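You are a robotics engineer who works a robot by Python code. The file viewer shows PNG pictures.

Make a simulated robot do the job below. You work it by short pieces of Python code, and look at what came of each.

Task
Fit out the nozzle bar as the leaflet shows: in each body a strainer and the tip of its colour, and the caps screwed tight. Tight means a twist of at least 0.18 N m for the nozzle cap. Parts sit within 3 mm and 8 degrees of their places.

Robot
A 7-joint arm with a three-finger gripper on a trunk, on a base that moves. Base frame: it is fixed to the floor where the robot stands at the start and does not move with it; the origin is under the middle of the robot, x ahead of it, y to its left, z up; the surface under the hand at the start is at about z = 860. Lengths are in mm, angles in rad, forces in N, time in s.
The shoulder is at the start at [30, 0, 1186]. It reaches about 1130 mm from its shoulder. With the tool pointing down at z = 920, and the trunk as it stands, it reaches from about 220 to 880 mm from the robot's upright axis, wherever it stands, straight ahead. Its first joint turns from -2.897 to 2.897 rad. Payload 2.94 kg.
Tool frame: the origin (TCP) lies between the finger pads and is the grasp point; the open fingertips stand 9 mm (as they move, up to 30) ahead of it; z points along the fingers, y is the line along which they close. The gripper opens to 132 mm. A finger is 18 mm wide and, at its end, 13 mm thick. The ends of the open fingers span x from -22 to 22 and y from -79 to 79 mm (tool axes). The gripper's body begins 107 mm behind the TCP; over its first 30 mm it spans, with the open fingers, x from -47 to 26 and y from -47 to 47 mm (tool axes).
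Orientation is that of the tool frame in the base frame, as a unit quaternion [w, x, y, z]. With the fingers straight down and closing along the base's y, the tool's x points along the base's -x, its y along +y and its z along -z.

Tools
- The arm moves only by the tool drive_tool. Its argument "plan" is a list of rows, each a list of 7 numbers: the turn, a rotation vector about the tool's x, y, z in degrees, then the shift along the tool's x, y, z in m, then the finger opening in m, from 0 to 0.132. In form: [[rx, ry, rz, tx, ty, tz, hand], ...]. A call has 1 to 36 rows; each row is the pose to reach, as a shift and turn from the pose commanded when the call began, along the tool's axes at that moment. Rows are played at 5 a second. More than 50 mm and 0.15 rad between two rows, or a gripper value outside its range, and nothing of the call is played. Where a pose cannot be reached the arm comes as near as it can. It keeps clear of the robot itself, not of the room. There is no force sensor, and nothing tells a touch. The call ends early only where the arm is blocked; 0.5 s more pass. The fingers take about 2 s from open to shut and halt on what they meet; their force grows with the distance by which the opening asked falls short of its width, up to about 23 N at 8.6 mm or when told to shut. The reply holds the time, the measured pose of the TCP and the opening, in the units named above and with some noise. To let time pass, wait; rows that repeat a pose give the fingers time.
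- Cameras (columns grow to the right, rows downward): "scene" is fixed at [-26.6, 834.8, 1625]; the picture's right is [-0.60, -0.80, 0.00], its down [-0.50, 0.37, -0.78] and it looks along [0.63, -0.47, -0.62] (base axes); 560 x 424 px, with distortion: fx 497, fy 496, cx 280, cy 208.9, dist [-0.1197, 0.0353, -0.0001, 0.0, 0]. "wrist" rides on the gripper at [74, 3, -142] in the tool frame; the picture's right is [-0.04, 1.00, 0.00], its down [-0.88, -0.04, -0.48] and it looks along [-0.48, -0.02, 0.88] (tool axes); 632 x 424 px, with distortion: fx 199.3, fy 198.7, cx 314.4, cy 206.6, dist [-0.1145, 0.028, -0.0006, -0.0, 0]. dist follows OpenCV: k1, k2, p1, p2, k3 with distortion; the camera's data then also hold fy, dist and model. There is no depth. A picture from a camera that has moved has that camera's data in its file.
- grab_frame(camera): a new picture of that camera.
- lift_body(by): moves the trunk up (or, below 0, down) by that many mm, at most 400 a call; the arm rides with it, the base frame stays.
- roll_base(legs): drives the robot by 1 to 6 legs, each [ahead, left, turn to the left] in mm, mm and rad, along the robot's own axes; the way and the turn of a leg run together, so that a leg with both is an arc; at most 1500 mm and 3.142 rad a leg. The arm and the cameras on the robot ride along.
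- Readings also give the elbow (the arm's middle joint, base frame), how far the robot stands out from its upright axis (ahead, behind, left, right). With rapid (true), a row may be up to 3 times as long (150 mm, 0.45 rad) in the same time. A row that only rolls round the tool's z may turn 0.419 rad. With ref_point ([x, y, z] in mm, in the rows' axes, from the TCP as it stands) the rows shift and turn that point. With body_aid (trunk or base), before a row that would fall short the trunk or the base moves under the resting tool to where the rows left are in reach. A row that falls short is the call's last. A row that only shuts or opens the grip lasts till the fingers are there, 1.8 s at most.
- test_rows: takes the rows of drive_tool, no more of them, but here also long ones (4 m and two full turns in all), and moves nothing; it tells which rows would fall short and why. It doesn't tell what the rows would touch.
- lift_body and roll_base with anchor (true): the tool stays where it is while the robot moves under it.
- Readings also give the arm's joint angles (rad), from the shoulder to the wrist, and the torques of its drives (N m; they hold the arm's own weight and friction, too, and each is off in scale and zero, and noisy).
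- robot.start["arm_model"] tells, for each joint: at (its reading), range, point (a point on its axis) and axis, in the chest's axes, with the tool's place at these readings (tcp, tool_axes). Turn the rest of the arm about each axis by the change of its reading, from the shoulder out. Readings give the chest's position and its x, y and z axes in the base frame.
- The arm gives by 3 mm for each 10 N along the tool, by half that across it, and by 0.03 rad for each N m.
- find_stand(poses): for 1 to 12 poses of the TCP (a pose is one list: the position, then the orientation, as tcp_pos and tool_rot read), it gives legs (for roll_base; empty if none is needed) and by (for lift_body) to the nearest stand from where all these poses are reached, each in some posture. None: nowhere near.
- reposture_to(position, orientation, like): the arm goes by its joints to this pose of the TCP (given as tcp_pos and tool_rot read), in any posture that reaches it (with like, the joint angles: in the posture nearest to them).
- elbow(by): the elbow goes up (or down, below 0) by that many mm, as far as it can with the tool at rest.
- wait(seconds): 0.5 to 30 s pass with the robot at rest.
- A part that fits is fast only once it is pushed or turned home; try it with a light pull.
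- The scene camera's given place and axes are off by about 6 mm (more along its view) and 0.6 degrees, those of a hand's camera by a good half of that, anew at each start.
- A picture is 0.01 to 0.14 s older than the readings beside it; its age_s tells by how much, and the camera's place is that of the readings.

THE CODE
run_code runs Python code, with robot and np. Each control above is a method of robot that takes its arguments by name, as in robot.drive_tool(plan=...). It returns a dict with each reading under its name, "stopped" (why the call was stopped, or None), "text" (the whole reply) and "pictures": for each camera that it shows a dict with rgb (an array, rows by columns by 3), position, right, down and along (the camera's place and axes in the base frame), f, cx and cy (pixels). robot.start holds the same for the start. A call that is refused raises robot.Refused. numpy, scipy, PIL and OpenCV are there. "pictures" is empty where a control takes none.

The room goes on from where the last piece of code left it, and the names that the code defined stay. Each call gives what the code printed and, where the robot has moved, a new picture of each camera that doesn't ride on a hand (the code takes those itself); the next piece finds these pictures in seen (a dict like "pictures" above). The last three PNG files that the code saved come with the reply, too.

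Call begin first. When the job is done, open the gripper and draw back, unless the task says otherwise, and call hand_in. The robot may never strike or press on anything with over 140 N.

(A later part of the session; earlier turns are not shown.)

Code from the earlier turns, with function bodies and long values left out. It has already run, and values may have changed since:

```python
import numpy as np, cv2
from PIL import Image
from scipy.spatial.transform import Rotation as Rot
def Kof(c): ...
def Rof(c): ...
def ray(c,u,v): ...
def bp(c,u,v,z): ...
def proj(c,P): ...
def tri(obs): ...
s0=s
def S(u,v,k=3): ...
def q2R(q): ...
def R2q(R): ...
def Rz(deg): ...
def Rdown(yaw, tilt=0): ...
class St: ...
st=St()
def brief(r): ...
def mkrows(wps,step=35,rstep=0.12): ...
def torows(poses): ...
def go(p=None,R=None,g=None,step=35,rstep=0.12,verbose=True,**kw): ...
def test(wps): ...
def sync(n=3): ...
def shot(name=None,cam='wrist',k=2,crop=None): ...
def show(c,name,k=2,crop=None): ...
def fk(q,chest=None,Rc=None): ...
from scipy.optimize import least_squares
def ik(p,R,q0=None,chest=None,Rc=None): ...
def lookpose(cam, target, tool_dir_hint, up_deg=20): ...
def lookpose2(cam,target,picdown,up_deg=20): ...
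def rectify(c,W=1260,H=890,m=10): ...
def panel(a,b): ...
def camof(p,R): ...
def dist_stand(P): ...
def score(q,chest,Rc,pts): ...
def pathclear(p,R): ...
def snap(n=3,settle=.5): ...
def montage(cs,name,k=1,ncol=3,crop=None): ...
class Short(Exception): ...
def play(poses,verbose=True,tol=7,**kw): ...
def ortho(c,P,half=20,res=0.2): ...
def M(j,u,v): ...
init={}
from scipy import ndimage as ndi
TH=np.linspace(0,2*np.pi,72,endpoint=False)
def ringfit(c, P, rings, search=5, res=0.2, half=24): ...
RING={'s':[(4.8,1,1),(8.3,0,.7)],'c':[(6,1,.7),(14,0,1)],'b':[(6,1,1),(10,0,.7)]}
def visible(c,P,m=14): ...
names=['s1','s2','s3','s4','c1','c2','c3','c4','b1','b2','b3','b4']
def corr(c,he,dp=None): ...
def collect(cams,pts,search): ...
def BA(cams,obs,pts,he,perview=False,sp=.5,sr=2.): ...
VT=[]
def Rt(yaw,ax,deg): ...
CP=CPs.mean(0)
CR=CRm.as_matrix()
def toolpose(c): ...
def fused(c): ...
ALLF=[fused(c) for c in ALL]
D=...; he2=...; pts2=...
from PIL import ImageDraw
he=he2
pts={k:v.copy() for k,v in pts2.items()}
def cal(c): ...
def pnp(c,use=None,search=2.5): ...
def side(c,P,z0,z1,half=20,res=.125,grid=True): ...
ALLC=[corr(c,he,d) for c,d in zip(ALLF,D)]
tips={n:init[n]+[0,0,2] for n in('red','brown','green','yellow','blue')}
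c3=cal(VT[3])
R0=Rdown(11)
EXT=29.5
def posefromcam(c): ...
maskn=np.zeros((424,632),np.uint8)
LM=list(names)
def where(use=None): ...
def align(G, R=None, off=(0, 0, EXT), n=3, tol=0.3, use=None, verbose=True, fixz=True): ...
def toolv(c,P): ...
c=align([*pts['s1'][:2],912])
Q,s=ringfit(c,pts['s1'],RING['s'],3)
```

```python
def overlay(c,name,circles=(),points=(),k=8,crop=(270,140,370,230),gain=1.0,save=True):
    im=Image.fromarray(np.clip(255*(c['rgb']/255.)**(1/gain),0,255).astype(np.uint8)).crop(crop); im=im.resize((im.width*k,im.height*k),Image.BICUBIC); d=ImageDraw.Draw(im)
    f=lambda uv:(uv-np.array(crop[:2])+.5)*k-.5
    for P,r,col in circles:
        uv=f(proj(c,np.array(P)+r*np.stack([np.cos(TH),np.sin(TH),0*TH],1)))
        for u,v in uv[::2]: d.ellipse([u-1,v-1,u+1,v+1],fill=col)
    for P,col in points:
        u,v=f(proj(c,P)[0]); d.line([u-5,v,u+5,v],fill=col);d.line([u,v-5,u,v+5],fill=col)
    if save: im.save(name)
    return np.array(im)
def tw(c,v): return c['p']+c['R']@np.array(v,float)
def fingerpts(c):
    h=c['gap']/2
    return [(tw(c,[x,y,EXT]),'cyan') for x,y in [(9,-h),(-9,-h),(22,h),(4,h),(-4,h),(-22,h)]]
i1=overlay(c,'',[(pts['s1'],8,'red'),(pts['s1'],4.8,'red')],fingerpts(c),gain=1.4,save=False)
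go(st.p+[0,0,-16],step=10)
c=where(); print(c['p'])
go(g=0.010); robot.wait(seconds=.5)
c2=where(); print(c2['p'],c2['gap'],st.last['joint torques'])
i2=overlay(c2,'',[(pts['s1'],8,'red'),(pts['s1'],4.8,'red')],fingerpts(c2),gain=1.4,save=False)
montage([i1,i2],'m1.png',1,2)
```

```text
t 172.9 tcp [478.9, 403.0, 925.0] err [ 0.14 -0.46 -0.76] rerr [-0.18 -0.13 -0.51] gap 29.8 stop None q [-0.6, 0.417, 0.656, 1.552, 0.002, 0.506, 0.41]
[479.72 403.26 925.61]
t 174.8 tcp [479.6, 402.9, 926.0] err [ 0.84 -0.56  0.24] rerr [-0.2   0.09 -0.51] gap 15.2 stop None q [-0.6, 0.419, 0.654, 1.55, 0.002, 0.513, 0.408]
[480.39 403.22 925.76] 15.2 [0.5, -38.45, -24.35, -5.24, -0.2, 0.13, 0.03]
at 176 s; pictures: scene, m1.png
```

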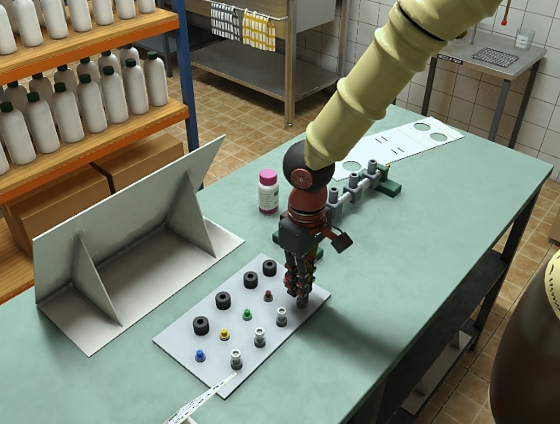

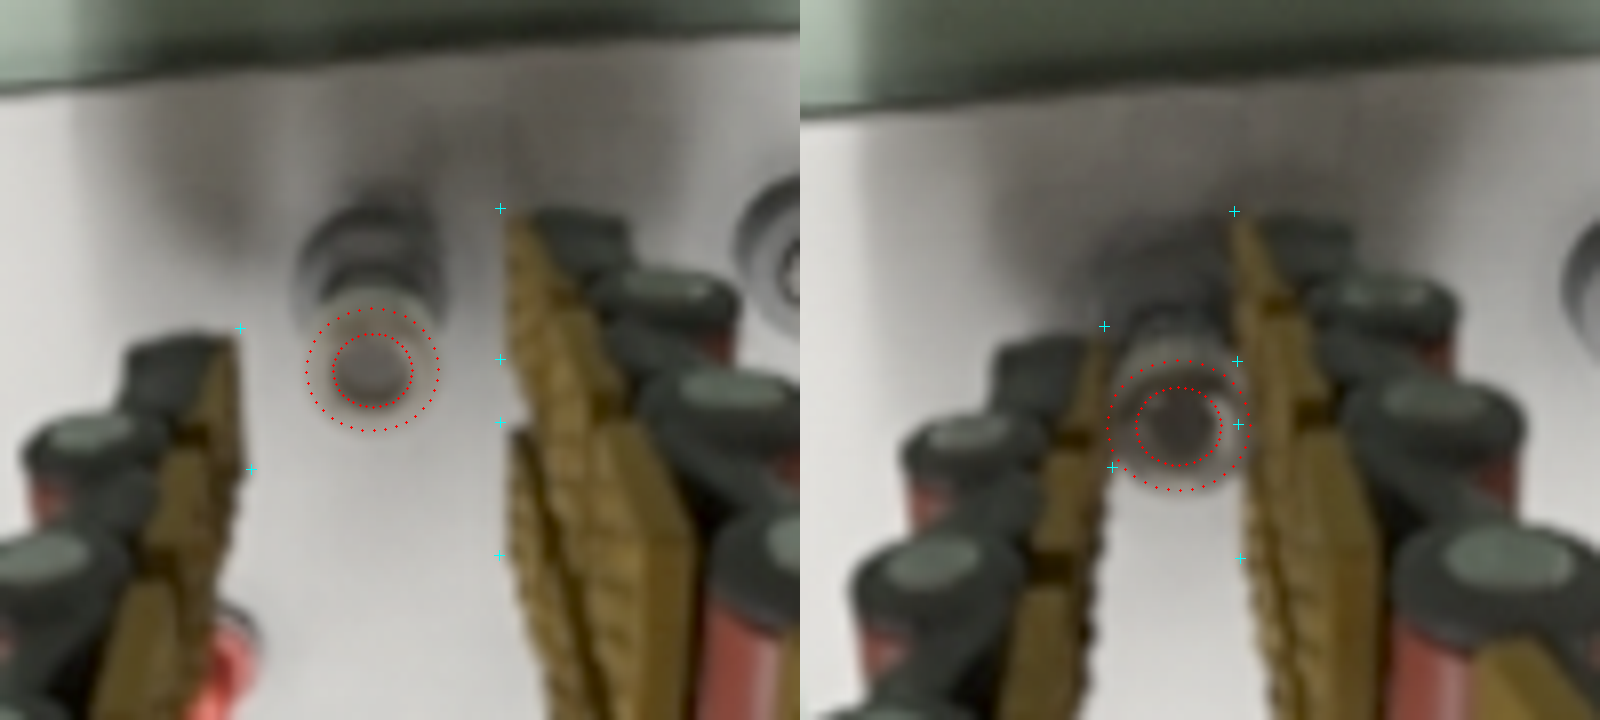

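```python
held_top=toolv(c2,pts['s1']); print(held_top)
LM.remove('s1')
go(st.p+[0,0,20],step=7); go(st.p+[0,0,100],step=25)
c=where(); print(c['gap'])
def heldov(c,top,parts,**kw):
    return overlay(c,'',[(tw(c,np.array(top)+[0,0,dz]),r,col) for dz,r,col in parts],save=False,**kw)
STR=[(0,8,'red'),(0,4.8,'red'),(38,4.5,'yellow')]
montage([heldov(c,held_top,STR,gain=1.3),heldov(c,held_top,[],gain=1.3)],'m1.png',1,2)
```

```text
[-0.36  0.54 21.38]
t 176.8 tcp [479.0, 402.4, 946.5] err [ 0.24 -1.06  0.74] rerr [-0.2   0.09 -0.51] gap 15.2 stop None q [-0.6, 0.384, 0.642, 1.567, 0.002, 0.541, 0.41]
t 178.1 tcp [479.8, 403.7, 1046.3] err [1.04 0.24 0.54] rerr [-0.2   0.09 -0.51] gap 15.2 stop None q [-0.6, 0.248, 0.564, 1.611, 0.002, 0.712, 0.41]
15.2
at 179 s; pictures: scene, m1.png
```

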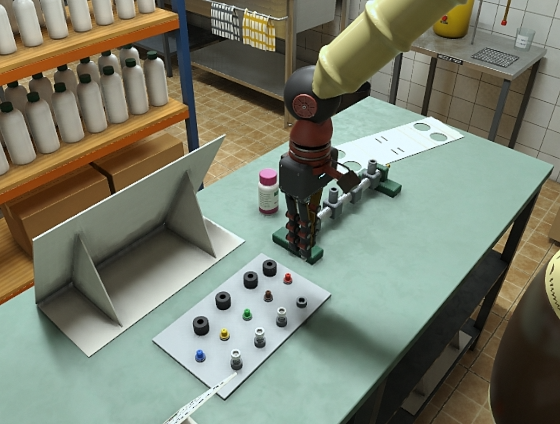

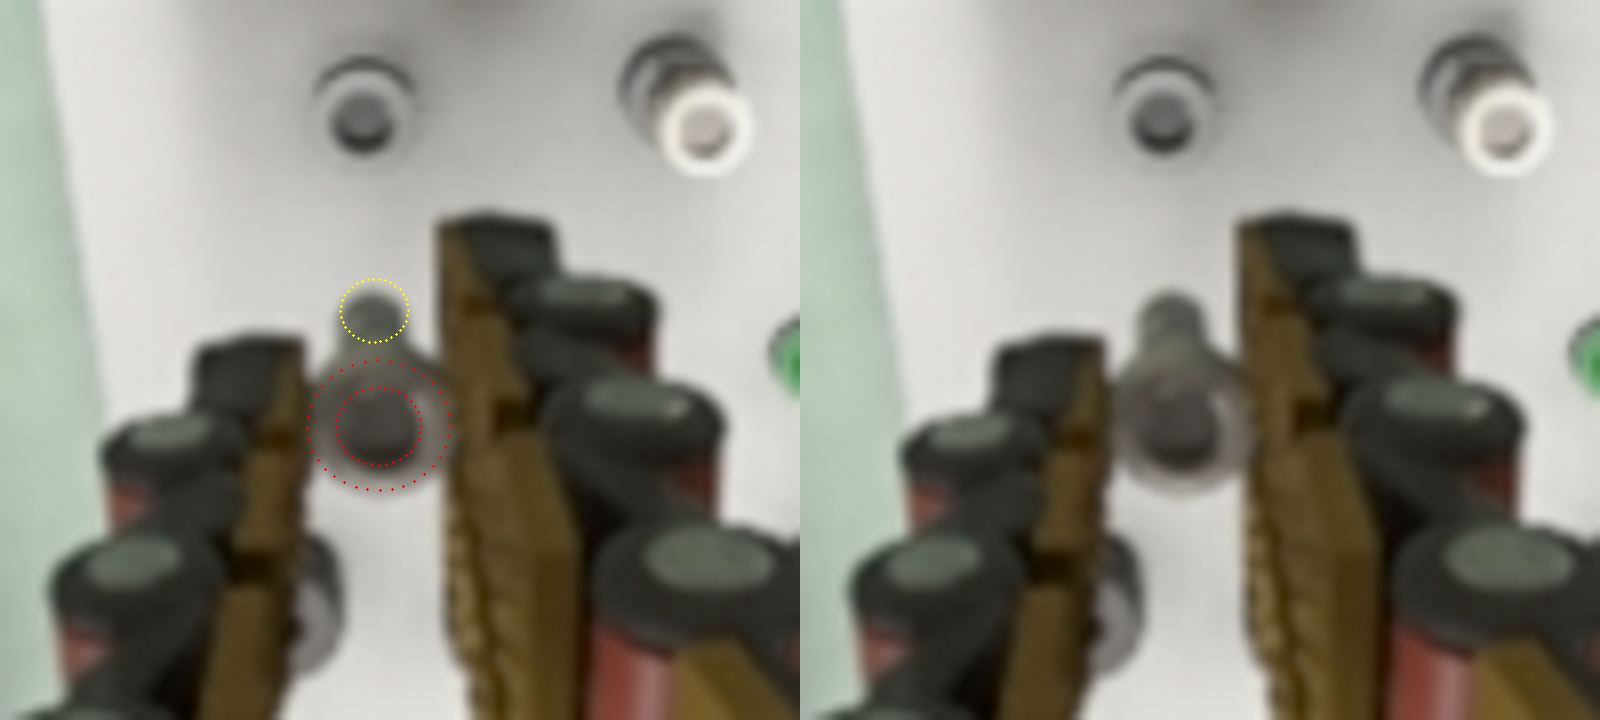

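```python
Pn=np.array([240,630,1390.])
print(proj(s0,Pn+[0,0,-40]),ik(Pn,Rdown(53)))
r=test([([400,480,1250],Rdown(30)),(Pn,Rdown(53))])
if 'every row' in r['text']:
    go([400,480,1250],Rdown(30)); go(Pn,Rdown(53))
    def sshot(n=3):
        robot.wait(seconds=.5)
        cs=[robot.grab_frame(camera='scene')['pictures']['scene'] for i in range(n)]
        c=dict(cs[-1]); c['rgb']=np.mean([x['rgb'] for x in cs],0).round().astype(np.uint8); return c
    sa=sshot(); fa=fused(snap(1,0))
    go(Pn,Rdown(-37)); sb=sshot(); fb=fused(snap(1,0))
    u,v=proj(s0,Pn+[0,0,-35])[0].astype(int)
    montage([sa,sb],'m1.png',8,2,(u-50,v-50,u+50,v+50))
```

```text
[[285.63 216.81]] (array([-1.19,  0.17,  0.23,  1.29, -0.  ,  1.44,  0.26]), np.float64(0.001252895407003188))
every row is in reach
t 180.5 tcp [400.1, 478.4, 1250.6] err [ 0.1 -1.6  0.6] rerr [ 0.11  0.03 -0.2 ] gap 15.2 stop None q [-0.799, 0.063, 0.384, 1.585, 0.002, 1.105, 0.279]
t 182.7 tcp [242.2, 632.5, 1388.8] err [ 2.2  2.5 -1.2] rerr [-0.05 -0.15 -0.02] gap 15.2 stop None q [-1.189, 0.175, 0.216, 1.307, -0.002, 1.443, 0.264]
t 186.4 tcp [242.6, 632.3, 1388.4] err [ 2.6  2.3 -1.6] rerr [ 0.07 -0.15 -0.09] gap 15.2 stop None q [-1.187, 0.171, 0.22, 1.307, 0.0, 1.438, 1.836]
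at 187 s; pictures: scene, m1.png
```

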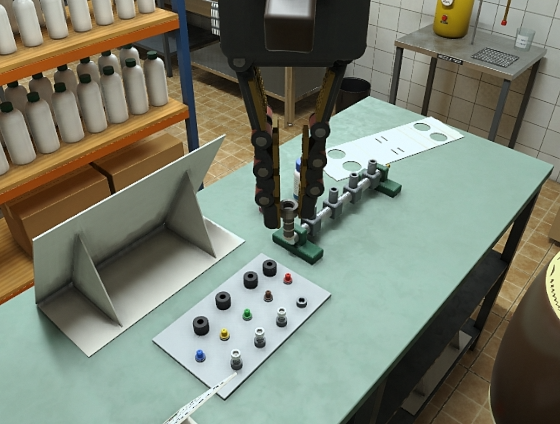

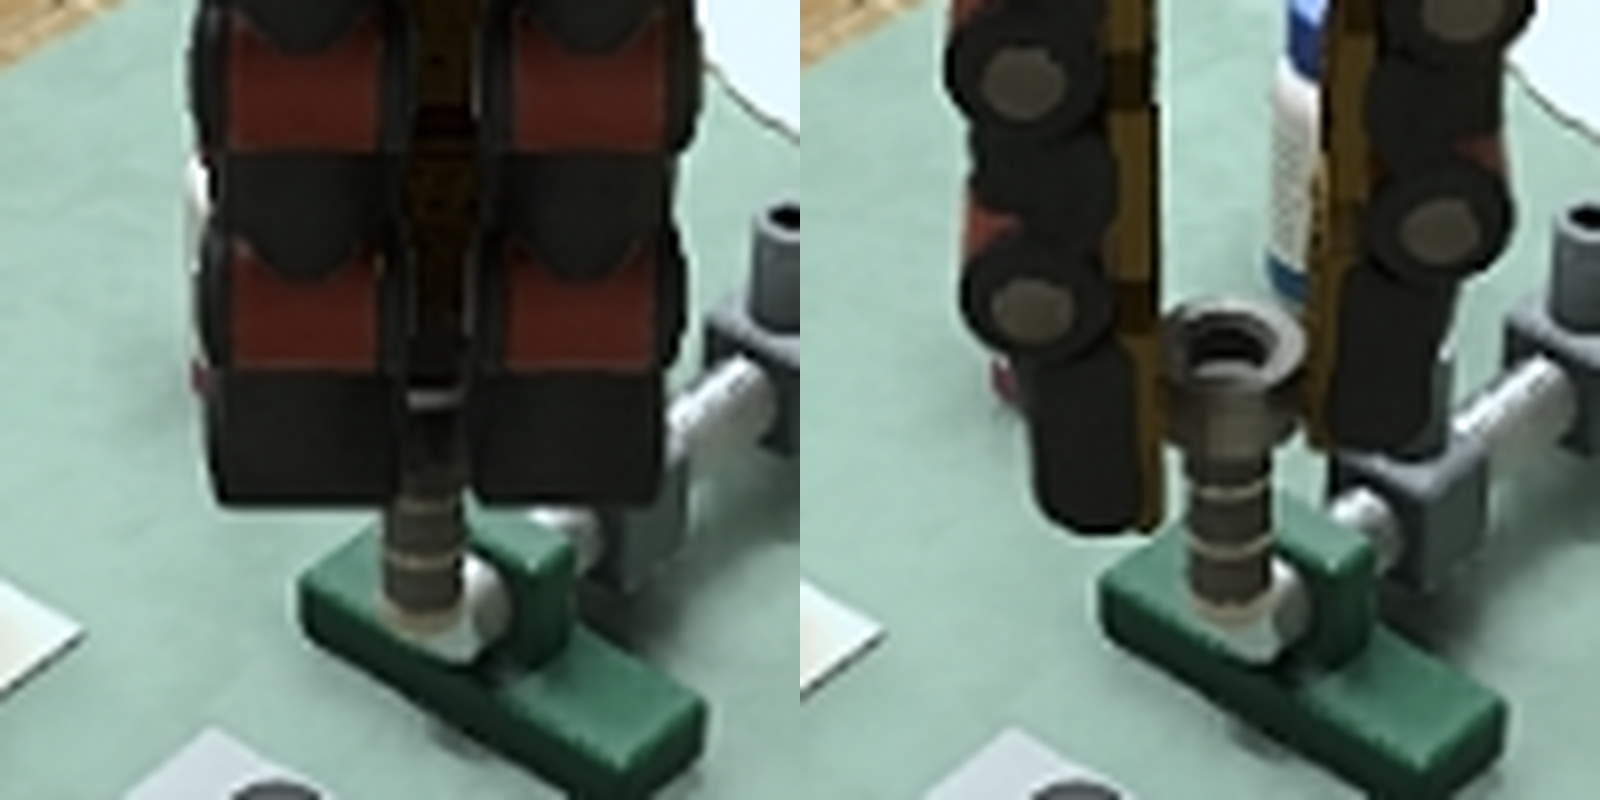

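```python
def toolcam(c):
    ct=dict(c); ct['position']=CP.copy(); ct['right'],ct['down'],ct['along']=CR.T
    return corr(ct,he)
def arcfit(c,P,r,a0,a1,sign=0,search=3.5,res=.2,half=20,sig=1.5):
    im=ortho(c,P,half,res).astype(float); G=[]
    for ch in range(3):
        g=ndi.gaussian_filter(np.log(im[...,ch]+25),sig); G.append(np.gradient(g,res))
    n0=(im.shape[0]-1)/2; T=np.radians(np.linspace(a0,a1,40))
    def sc(dx,dy):
        X=n0+(dx[:,None]+r*np.cos(T))/res; Y=n0-(dy[:,None]+r*np.sin(T))/res; v=[]
        for gy,gx in G: v.append(ndi.map_coordinates(gx,[Y,X],order=1)*np.cos(T)-ndi.map_coordinates(gy,[Y,X],order=1)*np.sin(T))
        v=np.array(v); v=np.sqrt((v**2).mean(0)) if sign==0 else np.maximum(sign*v.mean(0),0)
        return np.sqrt(v+1e-3).mean(1)
    a=np.arange(-search,search+.01,.1);X,Y=np.meshgrid(a,a);s=sc(X.ravel(),Y.ravel());i=s.argmax()
    return np.array([P[0]+X.ravel()[i],P[1]+Y.ravel()[i],P[2]]),s[i]
def fitstrainer(c,zt):
    ct=toolcam(c)
    top,s=arcfit(ct,np.array([0,.5,zt]),8,115,245,0,2); end,s2=arcfit(ct,np.array([0,.5,zt+38]),4.5,-100,100,1,3.5)
    im=overlay(ct,'',[(top,8,'red'),(end,4.5,'yellow')],gain=1.3,save=False)
    return top,end,im
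top,end,i1=fitstrainer(c,held_top[2]); print(top,end)
go([400,480,1250],Rdown(11),verbose=False); go([520,200,1100],R0,verbose=False)
c=where(); top,end,i2=fitstrainer(c,held_top[2]); print(top,end,c['gap'])
montage([i1,i2],'m1.png',1,2)
```

```text
[ 1.6   2.5  21.38] [-2.6   0.   59.38]
[ 2.    2.4  21.38] [-2.6   0.   59.38] 15.2
at 193 s; pictures: scene, m1.png
```

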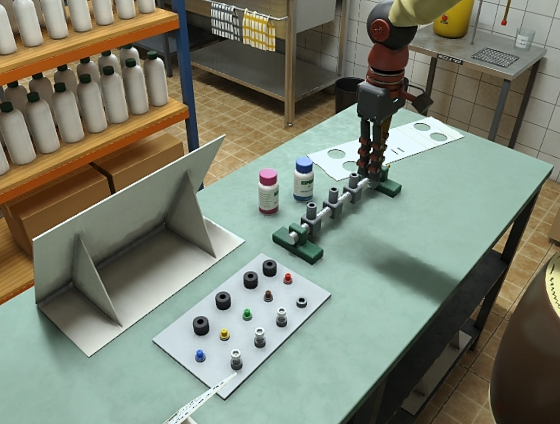

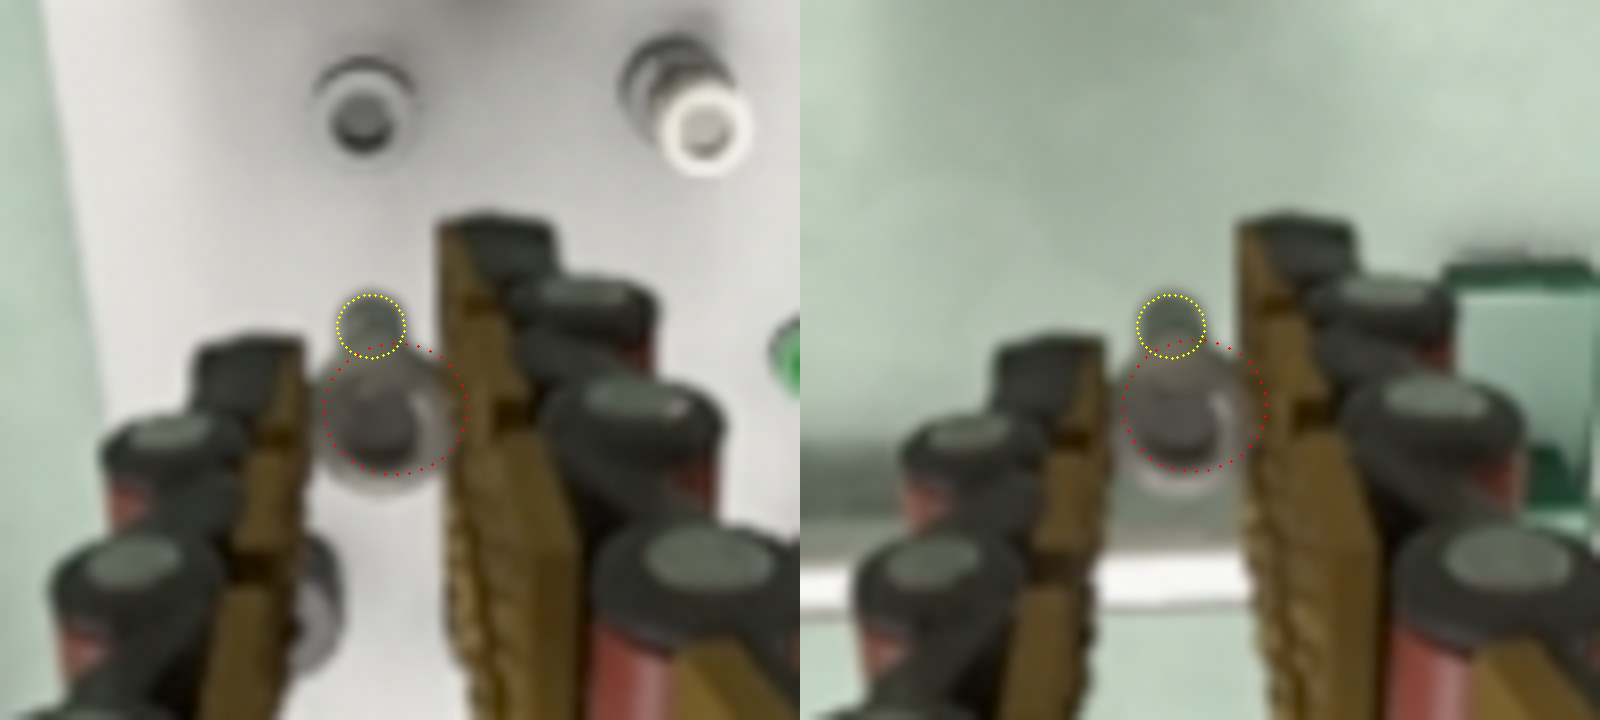

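```python
def plumb(top,end,yaw=11):
    a=np.array(end)-np.array(top); a/=np.linalg.norm(a); ax=np.cross(a,[0,0,1.]); 
    return Rdown(yaw)@Rot.from_rotvec(ax/max(np.linalg.norm(ax),1e-9)*np.arcsin(np.linalg.norm(ax))).as_matrix()
top=np.array([-.6,.55,21.4]); end=np.array([-2.2,0,59.4])
Ri=plumb(top,end); print(Ri@(end-top))
B=pts['b4']
go(B+[0,0,30]-Ri@end,Ri); 
BODIES=['b1','b2','b3','b4']
c=align(B+[0,0,18],Ri,end,n=1)
i1=overlay(c,'',[(B,10,'red'),(B,6,'red'),(tw(c,end),4.5,'yellow')],gain=1.4,save=False)
go(st.p+[0,0,-14],step=7,verbose=False)
c=align(B+[0,0,4],Ri,end)
i2=overlay(c,'',[(B,10,'red'),(B,6,'red'),(tw(c,end),4.5,'yellow')],gain=1.4,save=False)
montage([i1,i2],'m1.png',1,2); show(c,'w.png',2)
```

```text
[ -0.     0.   -38.04]
t 195.5 tcp [674.1, 24.3, 1049.5] err [ 1.5  -0.5   0.01] rerr [-0.01 -0.19 -0.21] gap 15.2 stop None q [0.101, 0.499, 0.457, 1.3, 0.003, 0.922, -0.295]
 align err [ -1.66  -0.   -12.1 ] rot [0.03 0.12 0.13]
 align err [ 0.81  0.17 -0.19] rot [-0.02  0.09  0.2 ]
 align err [ 0.84  0.34 -0.27] rot [-0.01  0.05  0.14]
 align err [ 0.94  0.34 -0.29] rot [-0.01  0.05  0.14]
 align err [-0.25 -0.27 -0.56] rot [0.05 0.04 0.14]
at 201 s; pictures: scene, m1.png, w.png
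```

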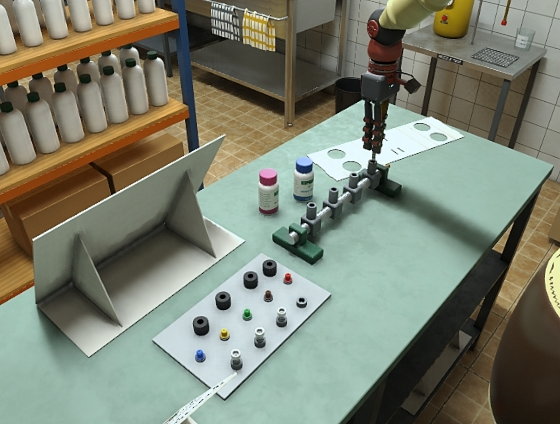

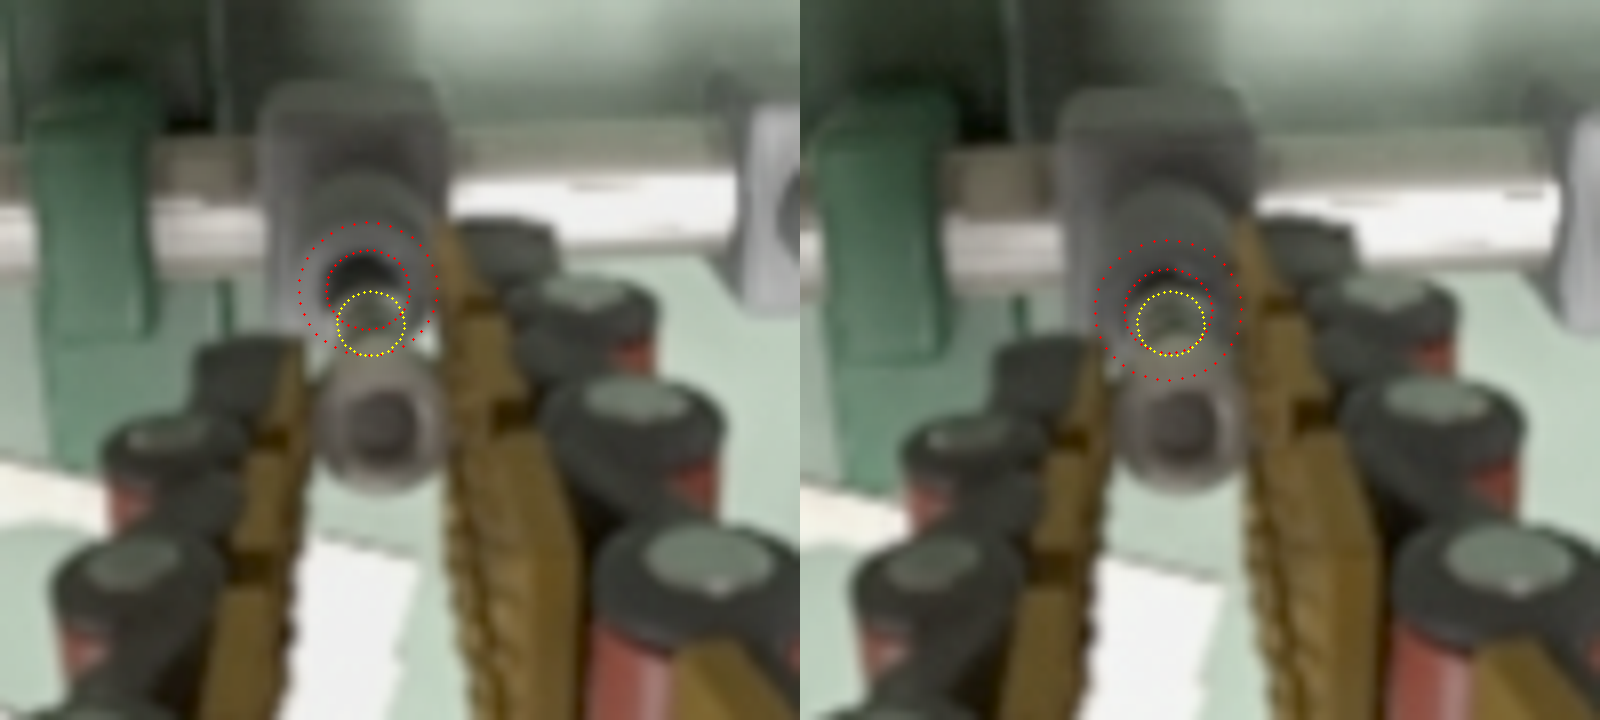

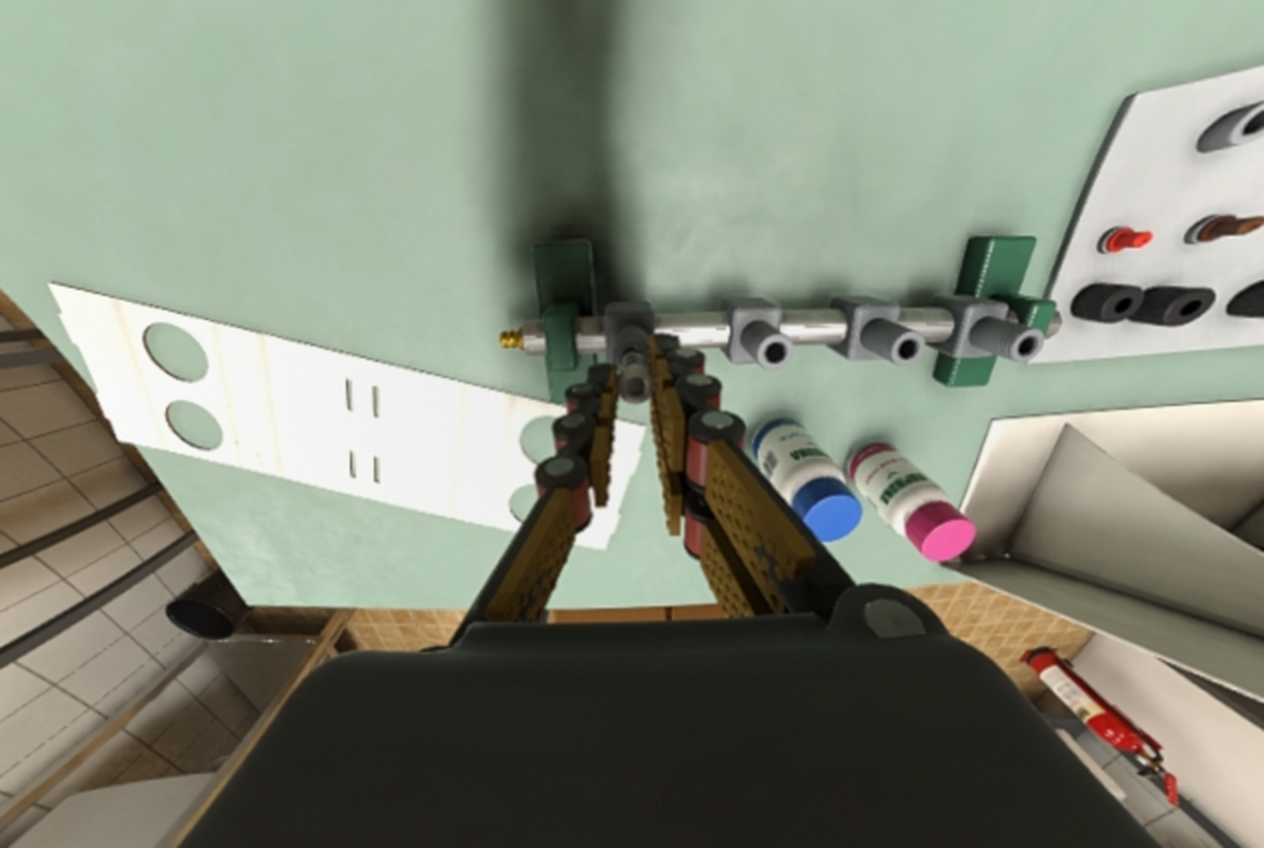

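```python
def tq(): return np.array(st.last['joint torques'])
def descend(steps,lim=3.0,verbose=True):
    # returns True if a touch stopped it
    base=None; tot=0
    for s in steps:
        go(st.p+[0,0,-s],verbose=False,step=6); tot+=s
        lever=np.linalg.norm(st.p[:2]-np.array(st.last['chest position'][:2]))/1000
        t=tq(); val=(t[1]+t[2])/(2*lever-.33)
        if base is None: hist=[val]; base=val
        F=val-base
        if verbose: print('  down %.1f'%tot,'tcp',st.last['tcp_pos'],'dz %.1f'%(st.last['tcp_pos'][2]-st.p[2]),'F %.1f'%F,t[:6])
        if F>lim: return True
        if F<1.2: hist.append(val); base=np.mean(hist[-3:])
    return False
touch=descend([1.5,1.5,2,2,3,5,5,5,4])
c=where(); print(touch,tw(c,top)-B,tw(c,end)-B)
overlay(c,'w.png',[(B,10,'red'),(tw(c,top),8,'yellow')],gain=1.4);
```

```text
down 1.5 tcp [673.3, 24.0, 1022.4] dz 1.1 F 0.0 [  0.76 -44.67 -27.81  -7.1   -0.29   0.26]
  down 3.0 tcp [672.4, 24.0, 1019.5] dz -0.3 F -0.1 [  0.52 -44.71 -27.86  -7.38  -0.22   0.26]
  down 5.0 tcp [671.7, 25.4, 1019.3] dz 1.5 F 0.3 [  0.94 -44.33 -27.94  -7.98  -0.3    0.24]
  down 7.0 tcp [673.4, 24.4, 1018.0] dz 2.2 F -0.4 [  0.78 -45.   -27.83  -7.59  -0.23   0.28]
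  down 10.0 tcp [674.3, 24.9, 1013.3] dz 0.5 F -0.3 [  0.53 -44.67 -28.24  -7.04  -0.31   0.25]
  down 15.0 tcp [672.8, 26.0, 1009.4] dz 1.6 F -0.2 [  1.19 -45.22 -27.65  -6.9   -0.27   0.21]
  down 20.0 tcp [672.9, 24.4, 1002.7] dz -0.1 F -1.2 [  0.61 -46.07 -27.95  -7.18  -0.25   0.11]
  down 25.0 tcp [672.4, 25.4, 999.5] dz 1.7 F 0.2 [  1.41 -45.39 -27.66  -6.89  -0.14   0.26]
  down 29.0 tcp [672.4, 24.7, 994.7] dz 0.9 F 0.2 [  0.33 -45.56 -27.58  -7.06  -0.16   0.03]
False [ 0.77  0.34 13.15] [  0.8    0.33 -24.89]
at 206 s; pictures: scene, w.png
```

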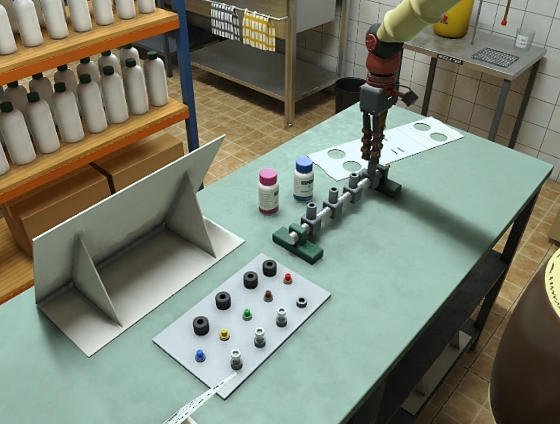

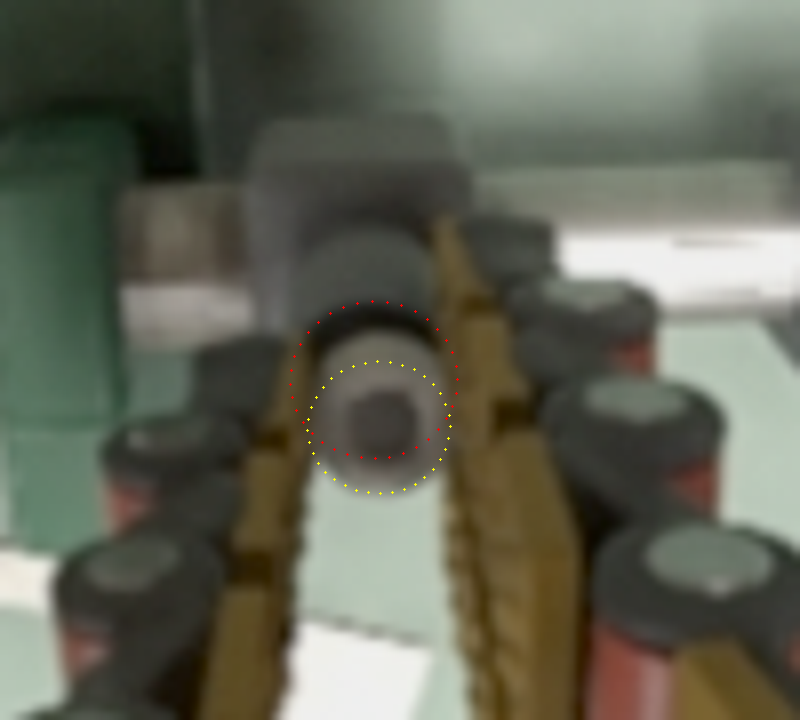

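```python
touch=descend([1,1,1,1,1,1],lim=2.5)
c=where(); print(touch,tw(c,top)-B)
if touch: go(st.p+[0,0,1.0],verbose=False)
go(g=0.030,verbose=False); go(st.p+[0,0,40],R0,step=12)
c=where(); Q,s=ringfit(c,B+[0,0,10],RING['s'],3); print(Q-B)
overlay(c,'w.png',[(B,10,'red'),(B+[0,0,10],8,'yellow')],gain=1.4);
```

```text
down 1.0 tcp [672.4, 24.7, 994.9] dz 2.1 F 0.0 [  1.06 -43.99 -26.79  -6.63  -0.21   0.15]
  down 2.0 tcp [672.1, 25.1, 992.8] dz 1.0 F -1.7 [  0.33 -44.65 -27.84  -7.07  -0.15   0.45]
  down 3.0 tcp [673.0, 24.7, 990.7] dz -0.1 F -2.1 [  1.17 -45.84 -27.71  -7.34  -0.24   0.19]
  down 4.0 tcp [673.7, 24.2, 990.0] dz 0.2 F -0.1 [  0.54 -44.48 -27.92  -6.81  -0.3    0.29]
  down 5.0 tcp [673.8, 24.2, 989.8] dz 1.0 F 2.1 [  0.35 -44.24 -26.46  -6.46  -0.15   0.3 ]
  down 6.0 tcp [673.7, 24.2, 989.8] dz 2.0 F 6.0 [  1.34 -41.52 -25.18  -6.42  -0.13   0.09]
True [0.84 0.16 8.71]
t 211.4 tcp [673.0, 25.1, 1030.1] err [ 0.28 -0.37  1.27] rerr [ 0.02 -0.23 -0.09] gap 30.4 stop None q [0.101, 0.485, 0.492, 1.332, 0.002, 0.826, -0.293]
[-0.15 -0.15 10.  ]
at 212 s; pictures: scene, w.png
```

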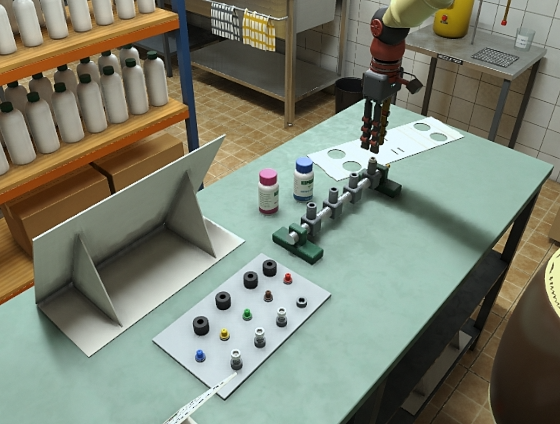

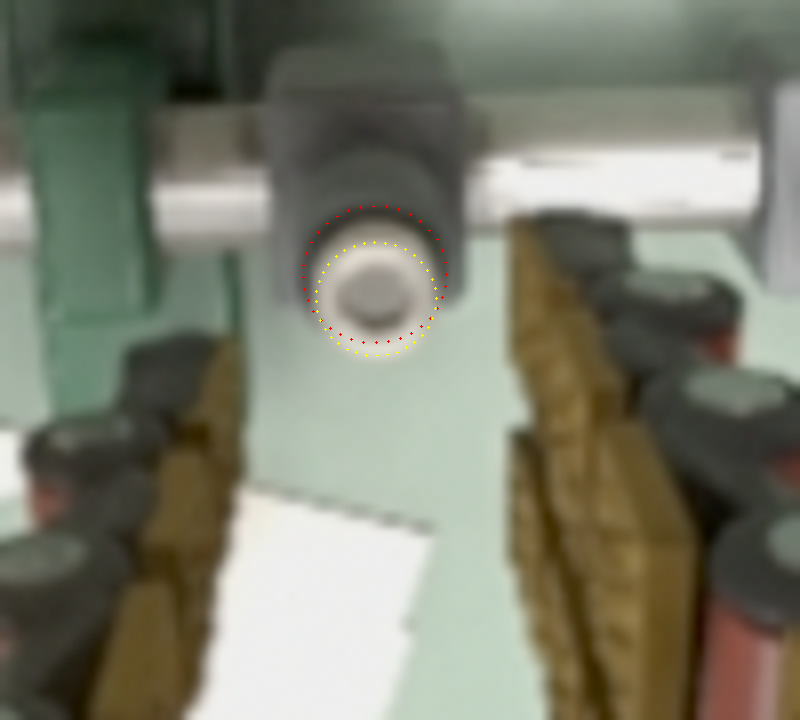

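```python
def survey(P,rings,offs=((0,0),(-45,0),(70,0)),dz=45,search=2.5,lm=None):
    ob=[];cs=[]
    for dx,dy in offs:
        go(np.array(P)+Rz(11)@np.array([dx,dy,0])+[0,0,dz+EXT],R0,verbose=False); c=where(lm); cs.append(c)
    P=np.array(P,float)
    for it in range(2):
        ob=[(c,*proj(c,ringfit(c,P,rings,search)[0])[0]) for c in cs]
        P,res=tri(ob)
    return P,res,cs
def swapLM(old,new,P):
    if old in LM: LM.remove(old)
    pts[new]=np.array(P); 
    if new not in LM: LM.append(new)
LM.remove('b4')
P,res,cs=survey(B+[0,0,9],RING['s']); print(P-B,res)
swapLM('b4','sb4',P)
def pickstrainer(n):
    P=pts[n]
    go([*st.p[:2],max(st.p[2],1050)],R0,verbose=False)
    go([*P[:2],1000] if st.p[1]>330 else [530,330,1050],verbose=False)
    go([*P[:2],960],R0,g=0.030,verbose=False); go([*P[:2],942],verbose=False)
    c=align([*P[:2],912],n=2,tol=.5)
    go(st.p+[0,0,-15.5],step=10,verbose=False)
    go(g=0.010,verbose=False); robot.wait(seconds=.5)
    LM.remove(n)
    c2=where(); ht=toolv(c2,P); print('gap',c2['gap'],'top',ht)
    assert 13.5<c2['gap']<17
    go(st.p+[0,0,20],step=7,verbose=False); go(st.p+[0,0,105],step=25,verbose=False)
    c=where(); ct=toolcam(c)
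    end,s2=arcfit(ct,np.array([0,.5,ht[2]+38]),4.8,-100,100,1,3.5)
    top,s=arcfit(ct,np.array([0,.5,ht[2]]),8.2,115,245,1,1.5)
    print('fit',top,end,c['gap'])
    overlay(ct,'w.png',[(top,8.2,'red'),(end,4.8,'yellow')],gain=1.3)
    return top,end
top,end=pickstrainer('s2')
```

```text
[0.8  0.48 8.19] [array([ 0.3, -0.2]), array([-0.2,  0.1]), array([-0.1,  0.1])]
 align err [-1.96 -0.1  -1.22] rot [ 0.02 -0.06  0.1 ]
 align err [ 0.03 -0.31  0.62] rot [ 0.09 -0.04  0.1 ]
gap 15.1 top [-1.63  0.64 22.76]
fit [ 1.5   2.   22.76] [-3.4  -0.5  60.76] 15.1
at 234 s; pictures: scene, w.png
```

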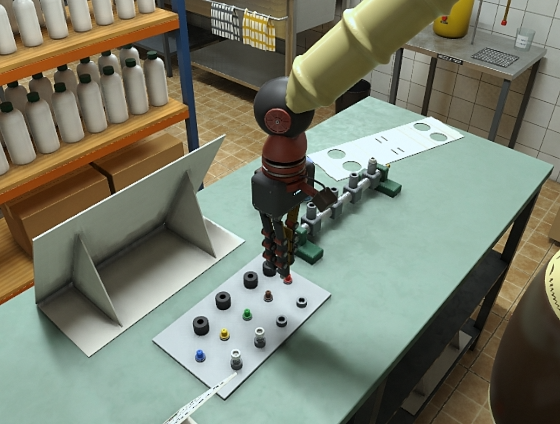

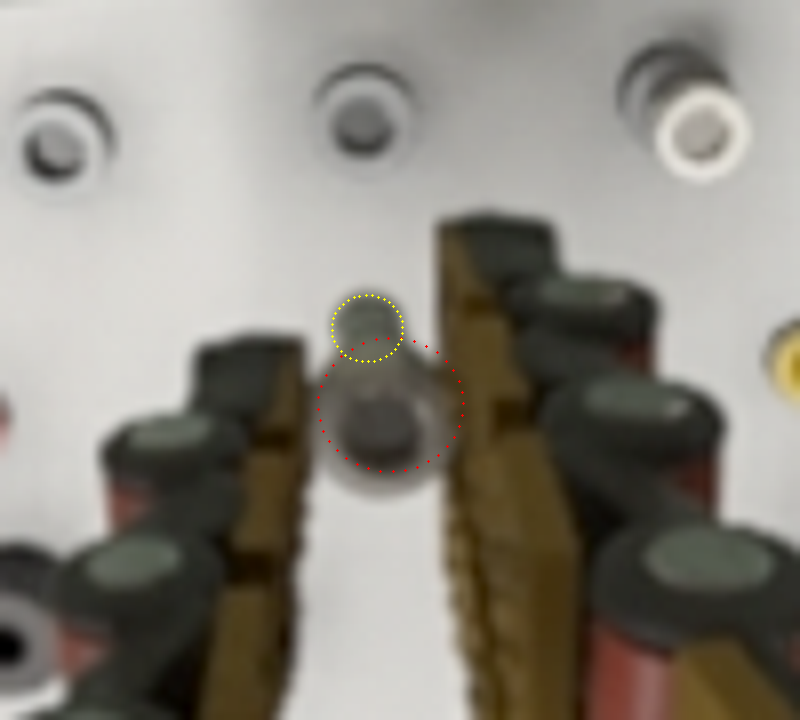

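```python
def arcfit(c,P,r,a0,a1,sign=0,search=3.5,res=.2,half=20,sig=1.5,searchy=None):
    im=ortho(c,P,half,res).astype(float); G=[]
    for ch in range(3):
        g=ndi.gaussian_filter(im[...,ch]/100,sig); G.append(np.gradient(g,res))
    n0=(im.shape[0]-1)/2; T=np.radians(np.linspace(a0,a1,40))
    def sc(dx,dy):
        X=n0+(dx[:,None]+r*np.cos(T))/res; Y=n0-(dy[:,None]+r*np.sin(T))/res; v=[]
        for gy,gx in G: v.append(ndi.map_coordinates(gx,[Y,X],order=1)*np.cos(T)-ndi.map_coordinates(gy,[Y,X],order=1)*np.sin(T))
        v=np.array(v); v=np.sqrt((v**2).mean(0)) if sign==0 else np.maximum(sign*v.mean(0),0)
        return ((v+1e-3)**.8).mean(1)
    a=np.arange(-search,search+.01,.1);sy=search if searchy is None else searchy
    X,Y=np.meshgrid(a,np.arange(-sy,sy+.01,.1));s=sc(X.ravel(),Y.ravel());i=s.argmax()
    return np.array([P[0]+X.ravel()[i],P[1]+Y.ravel()[i],P[2]]),s[i]
def fitstr(c,zt):
    ct=toolcam(c)
    end,s2=arcfit(ct,np.array([-1,0,zt+38]),4.5,-100,100,1,3.5)
    top,s=arcfit(ct,np.array([-1,.5,zt]),8,125,235,1,1.3,searchy=.6)
    print('fit',top,end,c['gap'])
    return top,end,overlay(ct,'',[(top,8,'red'),(end,4.5,'yellow')],gain=1.3,save=False)
c=where(); top,end,i0=fitstr(c,22.6)
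def overbody(B,top,end):
    Ri=plumb(top,end)
    go([*st.p[:2],1050],verbose=False)
    go(B+[0,0,30]-Ri@end,Ri,verbose=False)
    c=align(B+[0,0,18],Ri,end,n=1)
    i1=overlay(c,'',[(B,10,'red'),(B,6,'red'),(tw(c,end),4.5,'yellow')],gain=1.4,save=False)
    e=B+[0,0,4]-tw(c,end)
    go(st.p+e*[.7,.7,1],step=7,verbose=False)
    c=align(B+[0,0,4],Ri,end,tol=.4)
    i2=overlay(c,'',[(B,10,'red'),(B,6,'red'),(tw(c,end),4.5,'yellow')],gain=1.4,save=False)
    return c,i1,i2
B=pts['b3']; c,i1,i2=overbody(B,top,end)
montage([i0,i1,i2],'m1.png',.75,3)
```

```text
fit [-1.9  0.8 22.6] [-2.5 -0.4 60.6] 15.1
 align err [ -1.62   1.47 -12.62] rot [0.33 0.14 0.12]
 align err [ 0.21 -0.13  0.28] rot [-0.29 -0.01  0.14]
 align err [ 0.01 -0.02 -0.04] rot [-0.31 -0.02  0.15]
 align err [ 0.34 -0.85 -0.41] rot [-0.31 -0.03  0.14]
 align err [ 0.24  0.46 -0.75] rot [ 0.49 -0.01 -0.41]
 align err [-0.42 -0.18  0.88] rot [0.23 0.23 0.14]
at 244 s; pictures: scene, m1.png
```

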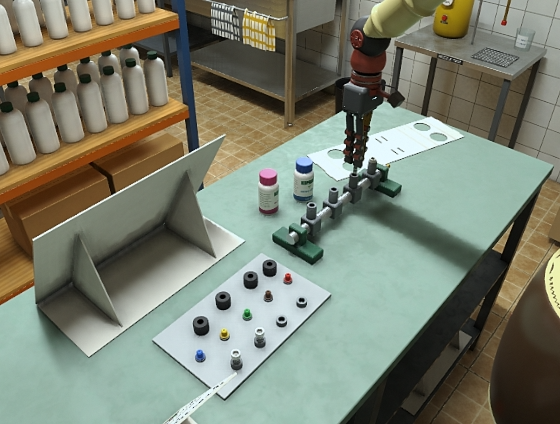

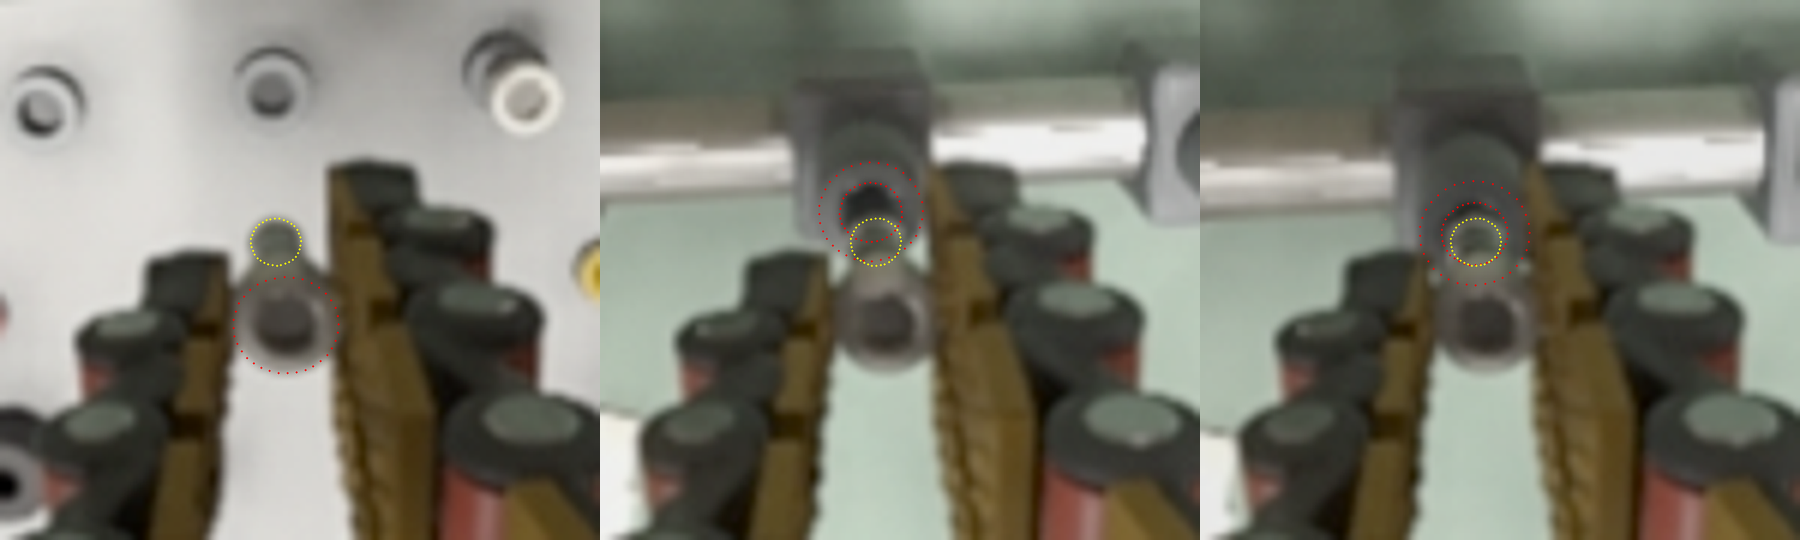

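```python
def align(G,R=None,off=(0,0,EXT),n=3,tol=.3,use=None,verbose=True,fixz=True,rtol=.45,ztol=.9):
    R=R0 if R is None else R; off=np.array(off,float); G=np.array(G,float)
    for i in range(n+1):
        c=where(use); e=G-(c['p']+c['R']@off); er=Rot.from_matrix(R@c['R'].T).as_rotvec()
        if verbose: print(' align err',e,'rot',np.degrees(er))
        if not fixz: e[2]=0
        ra=np.degrees(np.linalg.norm(er[:2]))
        if (np.abs(e[:2]).max()<tol and abs(e[2])<ztol and ra<rtol) or i==n: break
        Rn=Rot.from_rotvec(er*.7).as_matrix()@st.R if ra>=rtol else st.R
        go(st.p+e*(1 if np.linalg.norm(e)>3 else .8)+st.R@off-Rn@off,Rn,verbose=False)
    return c
def insertstrainer(b,top,end):
    B=pts[b]; LM.remove(b)
    touch=descend([2,2,2,2,3,5,5,5,3],verbose=False)
    c=where(); d=tw(c,top)-B; print(touch,d)
    if touch: 
        overlay(c,'w.png',[(B,10,'red'),(tw(c,top),8,'yellow')],gain=1.4); raise Short()
    go(st.p+[-d[0]*.6,-d[1]*.6,0],verbose=False)
    touch=descend([1.2]*int(np.ceil((d[2]-7)/1.2)),lim=2.5,verbose=False)
    c=where(); print(touch,tw(c,top)-B)
    if touch: go(st.p+[0,0,1.0],verbose=False)
    go(g=0.030,verbose=False); go(st.p+[0,0,40],R0,step=12,verbose=False)
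    P,res,cs=survey(B+[0,0,8.2],RING['s']); print('placed',P-B,res)
    swapLM(b,'s'+b,P)
    return overlay(cs[0],'',[(B,10,'red'),(P,8,'yellow')],gain=1.4,save=False)
i3=insertstrainer('b3',top,end)
def pickstrainer(n):
    P=pts[n]
    go([*st.p[:2],max(st.p[2],1050)],R0,verbose=False)
    go([*P[:2],1000] if st.p[1]>330 else [530,330,1050],verbose=False)
    go([*P[:2],960],R0,g=0.030,verbose=False); go([*P[:2],942],verbose=False)
    c=align([*P[:2],912],n=2,tol=.5)
    go(st.p+[0,0,897-tw(c,[0,0,EXT])[2]],step=10,verbose=False)
    c=align([*P[:2],897],n=1,tol=.6)
    go(g=0.010,verbose=False); robot.wait(seconds=.5)
    LM.remove(n)
    c2=where(); ht=toolv(c2,P); print('gap',c2['gap'],'top',ht)
    assert 13.5<c2['gap']<17
    go(st.p+[0,0,20],step=7,verbose=False); go(st.p+[0,0,105],step=25,verbose=False)
    c=where(); return fitstr(c,ht[2])
top,end,i0=pickstrainer('s3')
montage([i3,i0],'m1.png',.75,2)
```

```text
False [ 0.15 -0.06 12.21]
True [0.06 0.04 8.03]
placed [-0.04 -0.94  7.74] [array([-0.2, -0.2]), array([0.3, 0.1]), array([-0.2,  0.1])]
 align err [-1.72 -0.32  0.49] rot [0.12 0.03 0.14]
 align err [-0.36  0.1  -0.84] rot [0.1  0.04 0.12]
 align err [0.29 0.62 0.17] rot [0.11 0.07 0.07]
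 align err [-0.09  0.37  0.1 ] rot [0.11 0.07 0.07]
gap 14.6 top [-0.64 -0.09 22.91]
fit [ 0.    0.8  22.91] [-1.    0.3  60.91] 14.6
at 275 s; pictures: scene, m1.png
```

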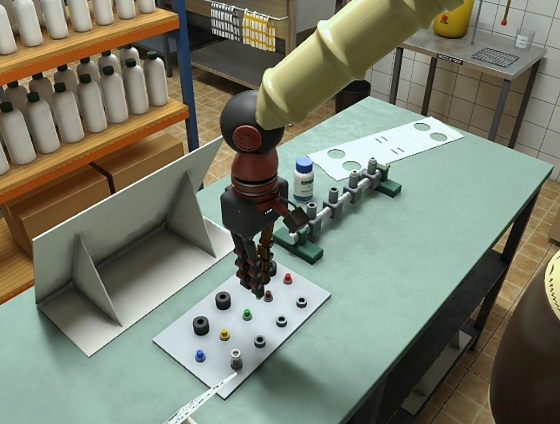

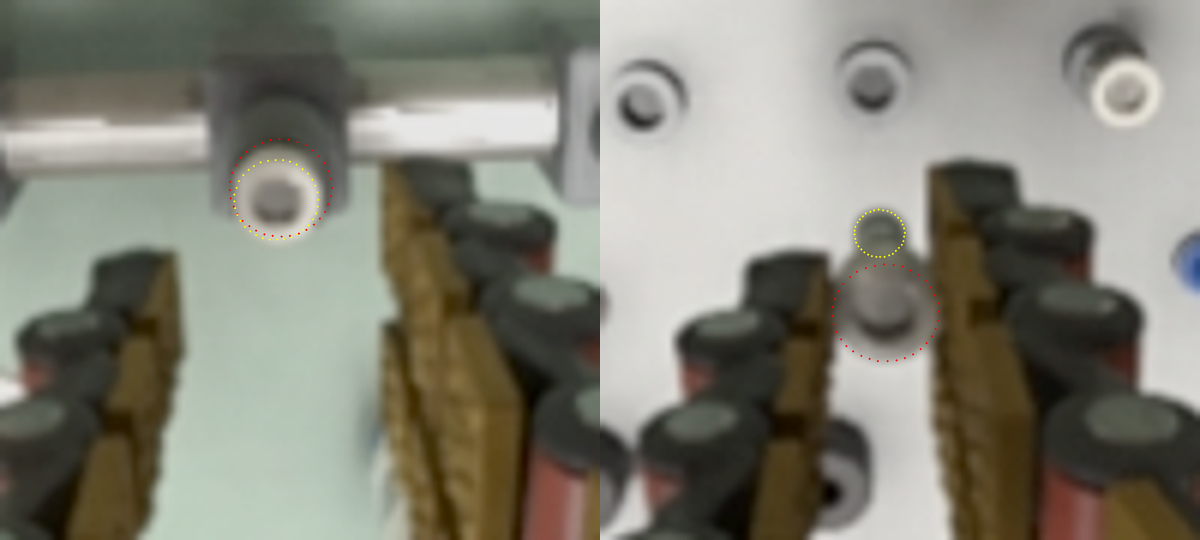

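```python
B=pts['b2']; c,i1,i2=overbody(B,top,end)
e=B-tw(c,end); assert np.abs(e[:2]).max()<.9
i3=insertstrainer('b2',top,end)
top,end,i0=pickstrainer('s4')
montage([i2,i3,i0],'m1.png',.75,3)
```

```text
align err [ -0.14   0.71 -12.41] rot [0.05 0.02 0.07]
 align err [ 0.08 -0.88 -0.76] rot [0.12 0.02 0.08]
 align err [0.27 0.89 0.68] rot [0.1  0.02 0.08]
 align err [-0.27 -0.21  0.43] rot [0.1  0.02 0.07]
False [ 0.36  0.09 13.24]
True [0.37 0.61 8.26]
placed [0.06 0.29 8.67] [array([0.2, 0.1]), array([-0.2, -0. ]), array([ 0.1, -0. ])]
 align err [-0.47 -0.27  0.68] rot [0.2  0.08 0.07]
 align err [-0.33 -0.45 -1.67] rot [0.17 0.04 0.06]
 align err [-1.3   0.07  0.7 ] rot [0.16 0.01 0.08]
gap 15.1 top [ 0.23  0.03 21.62]
fit [ 0.3   0.7  21.62] [-0.2   0.6  59.62] 15.1
at 315 s; pictures: scene, m1.png
```

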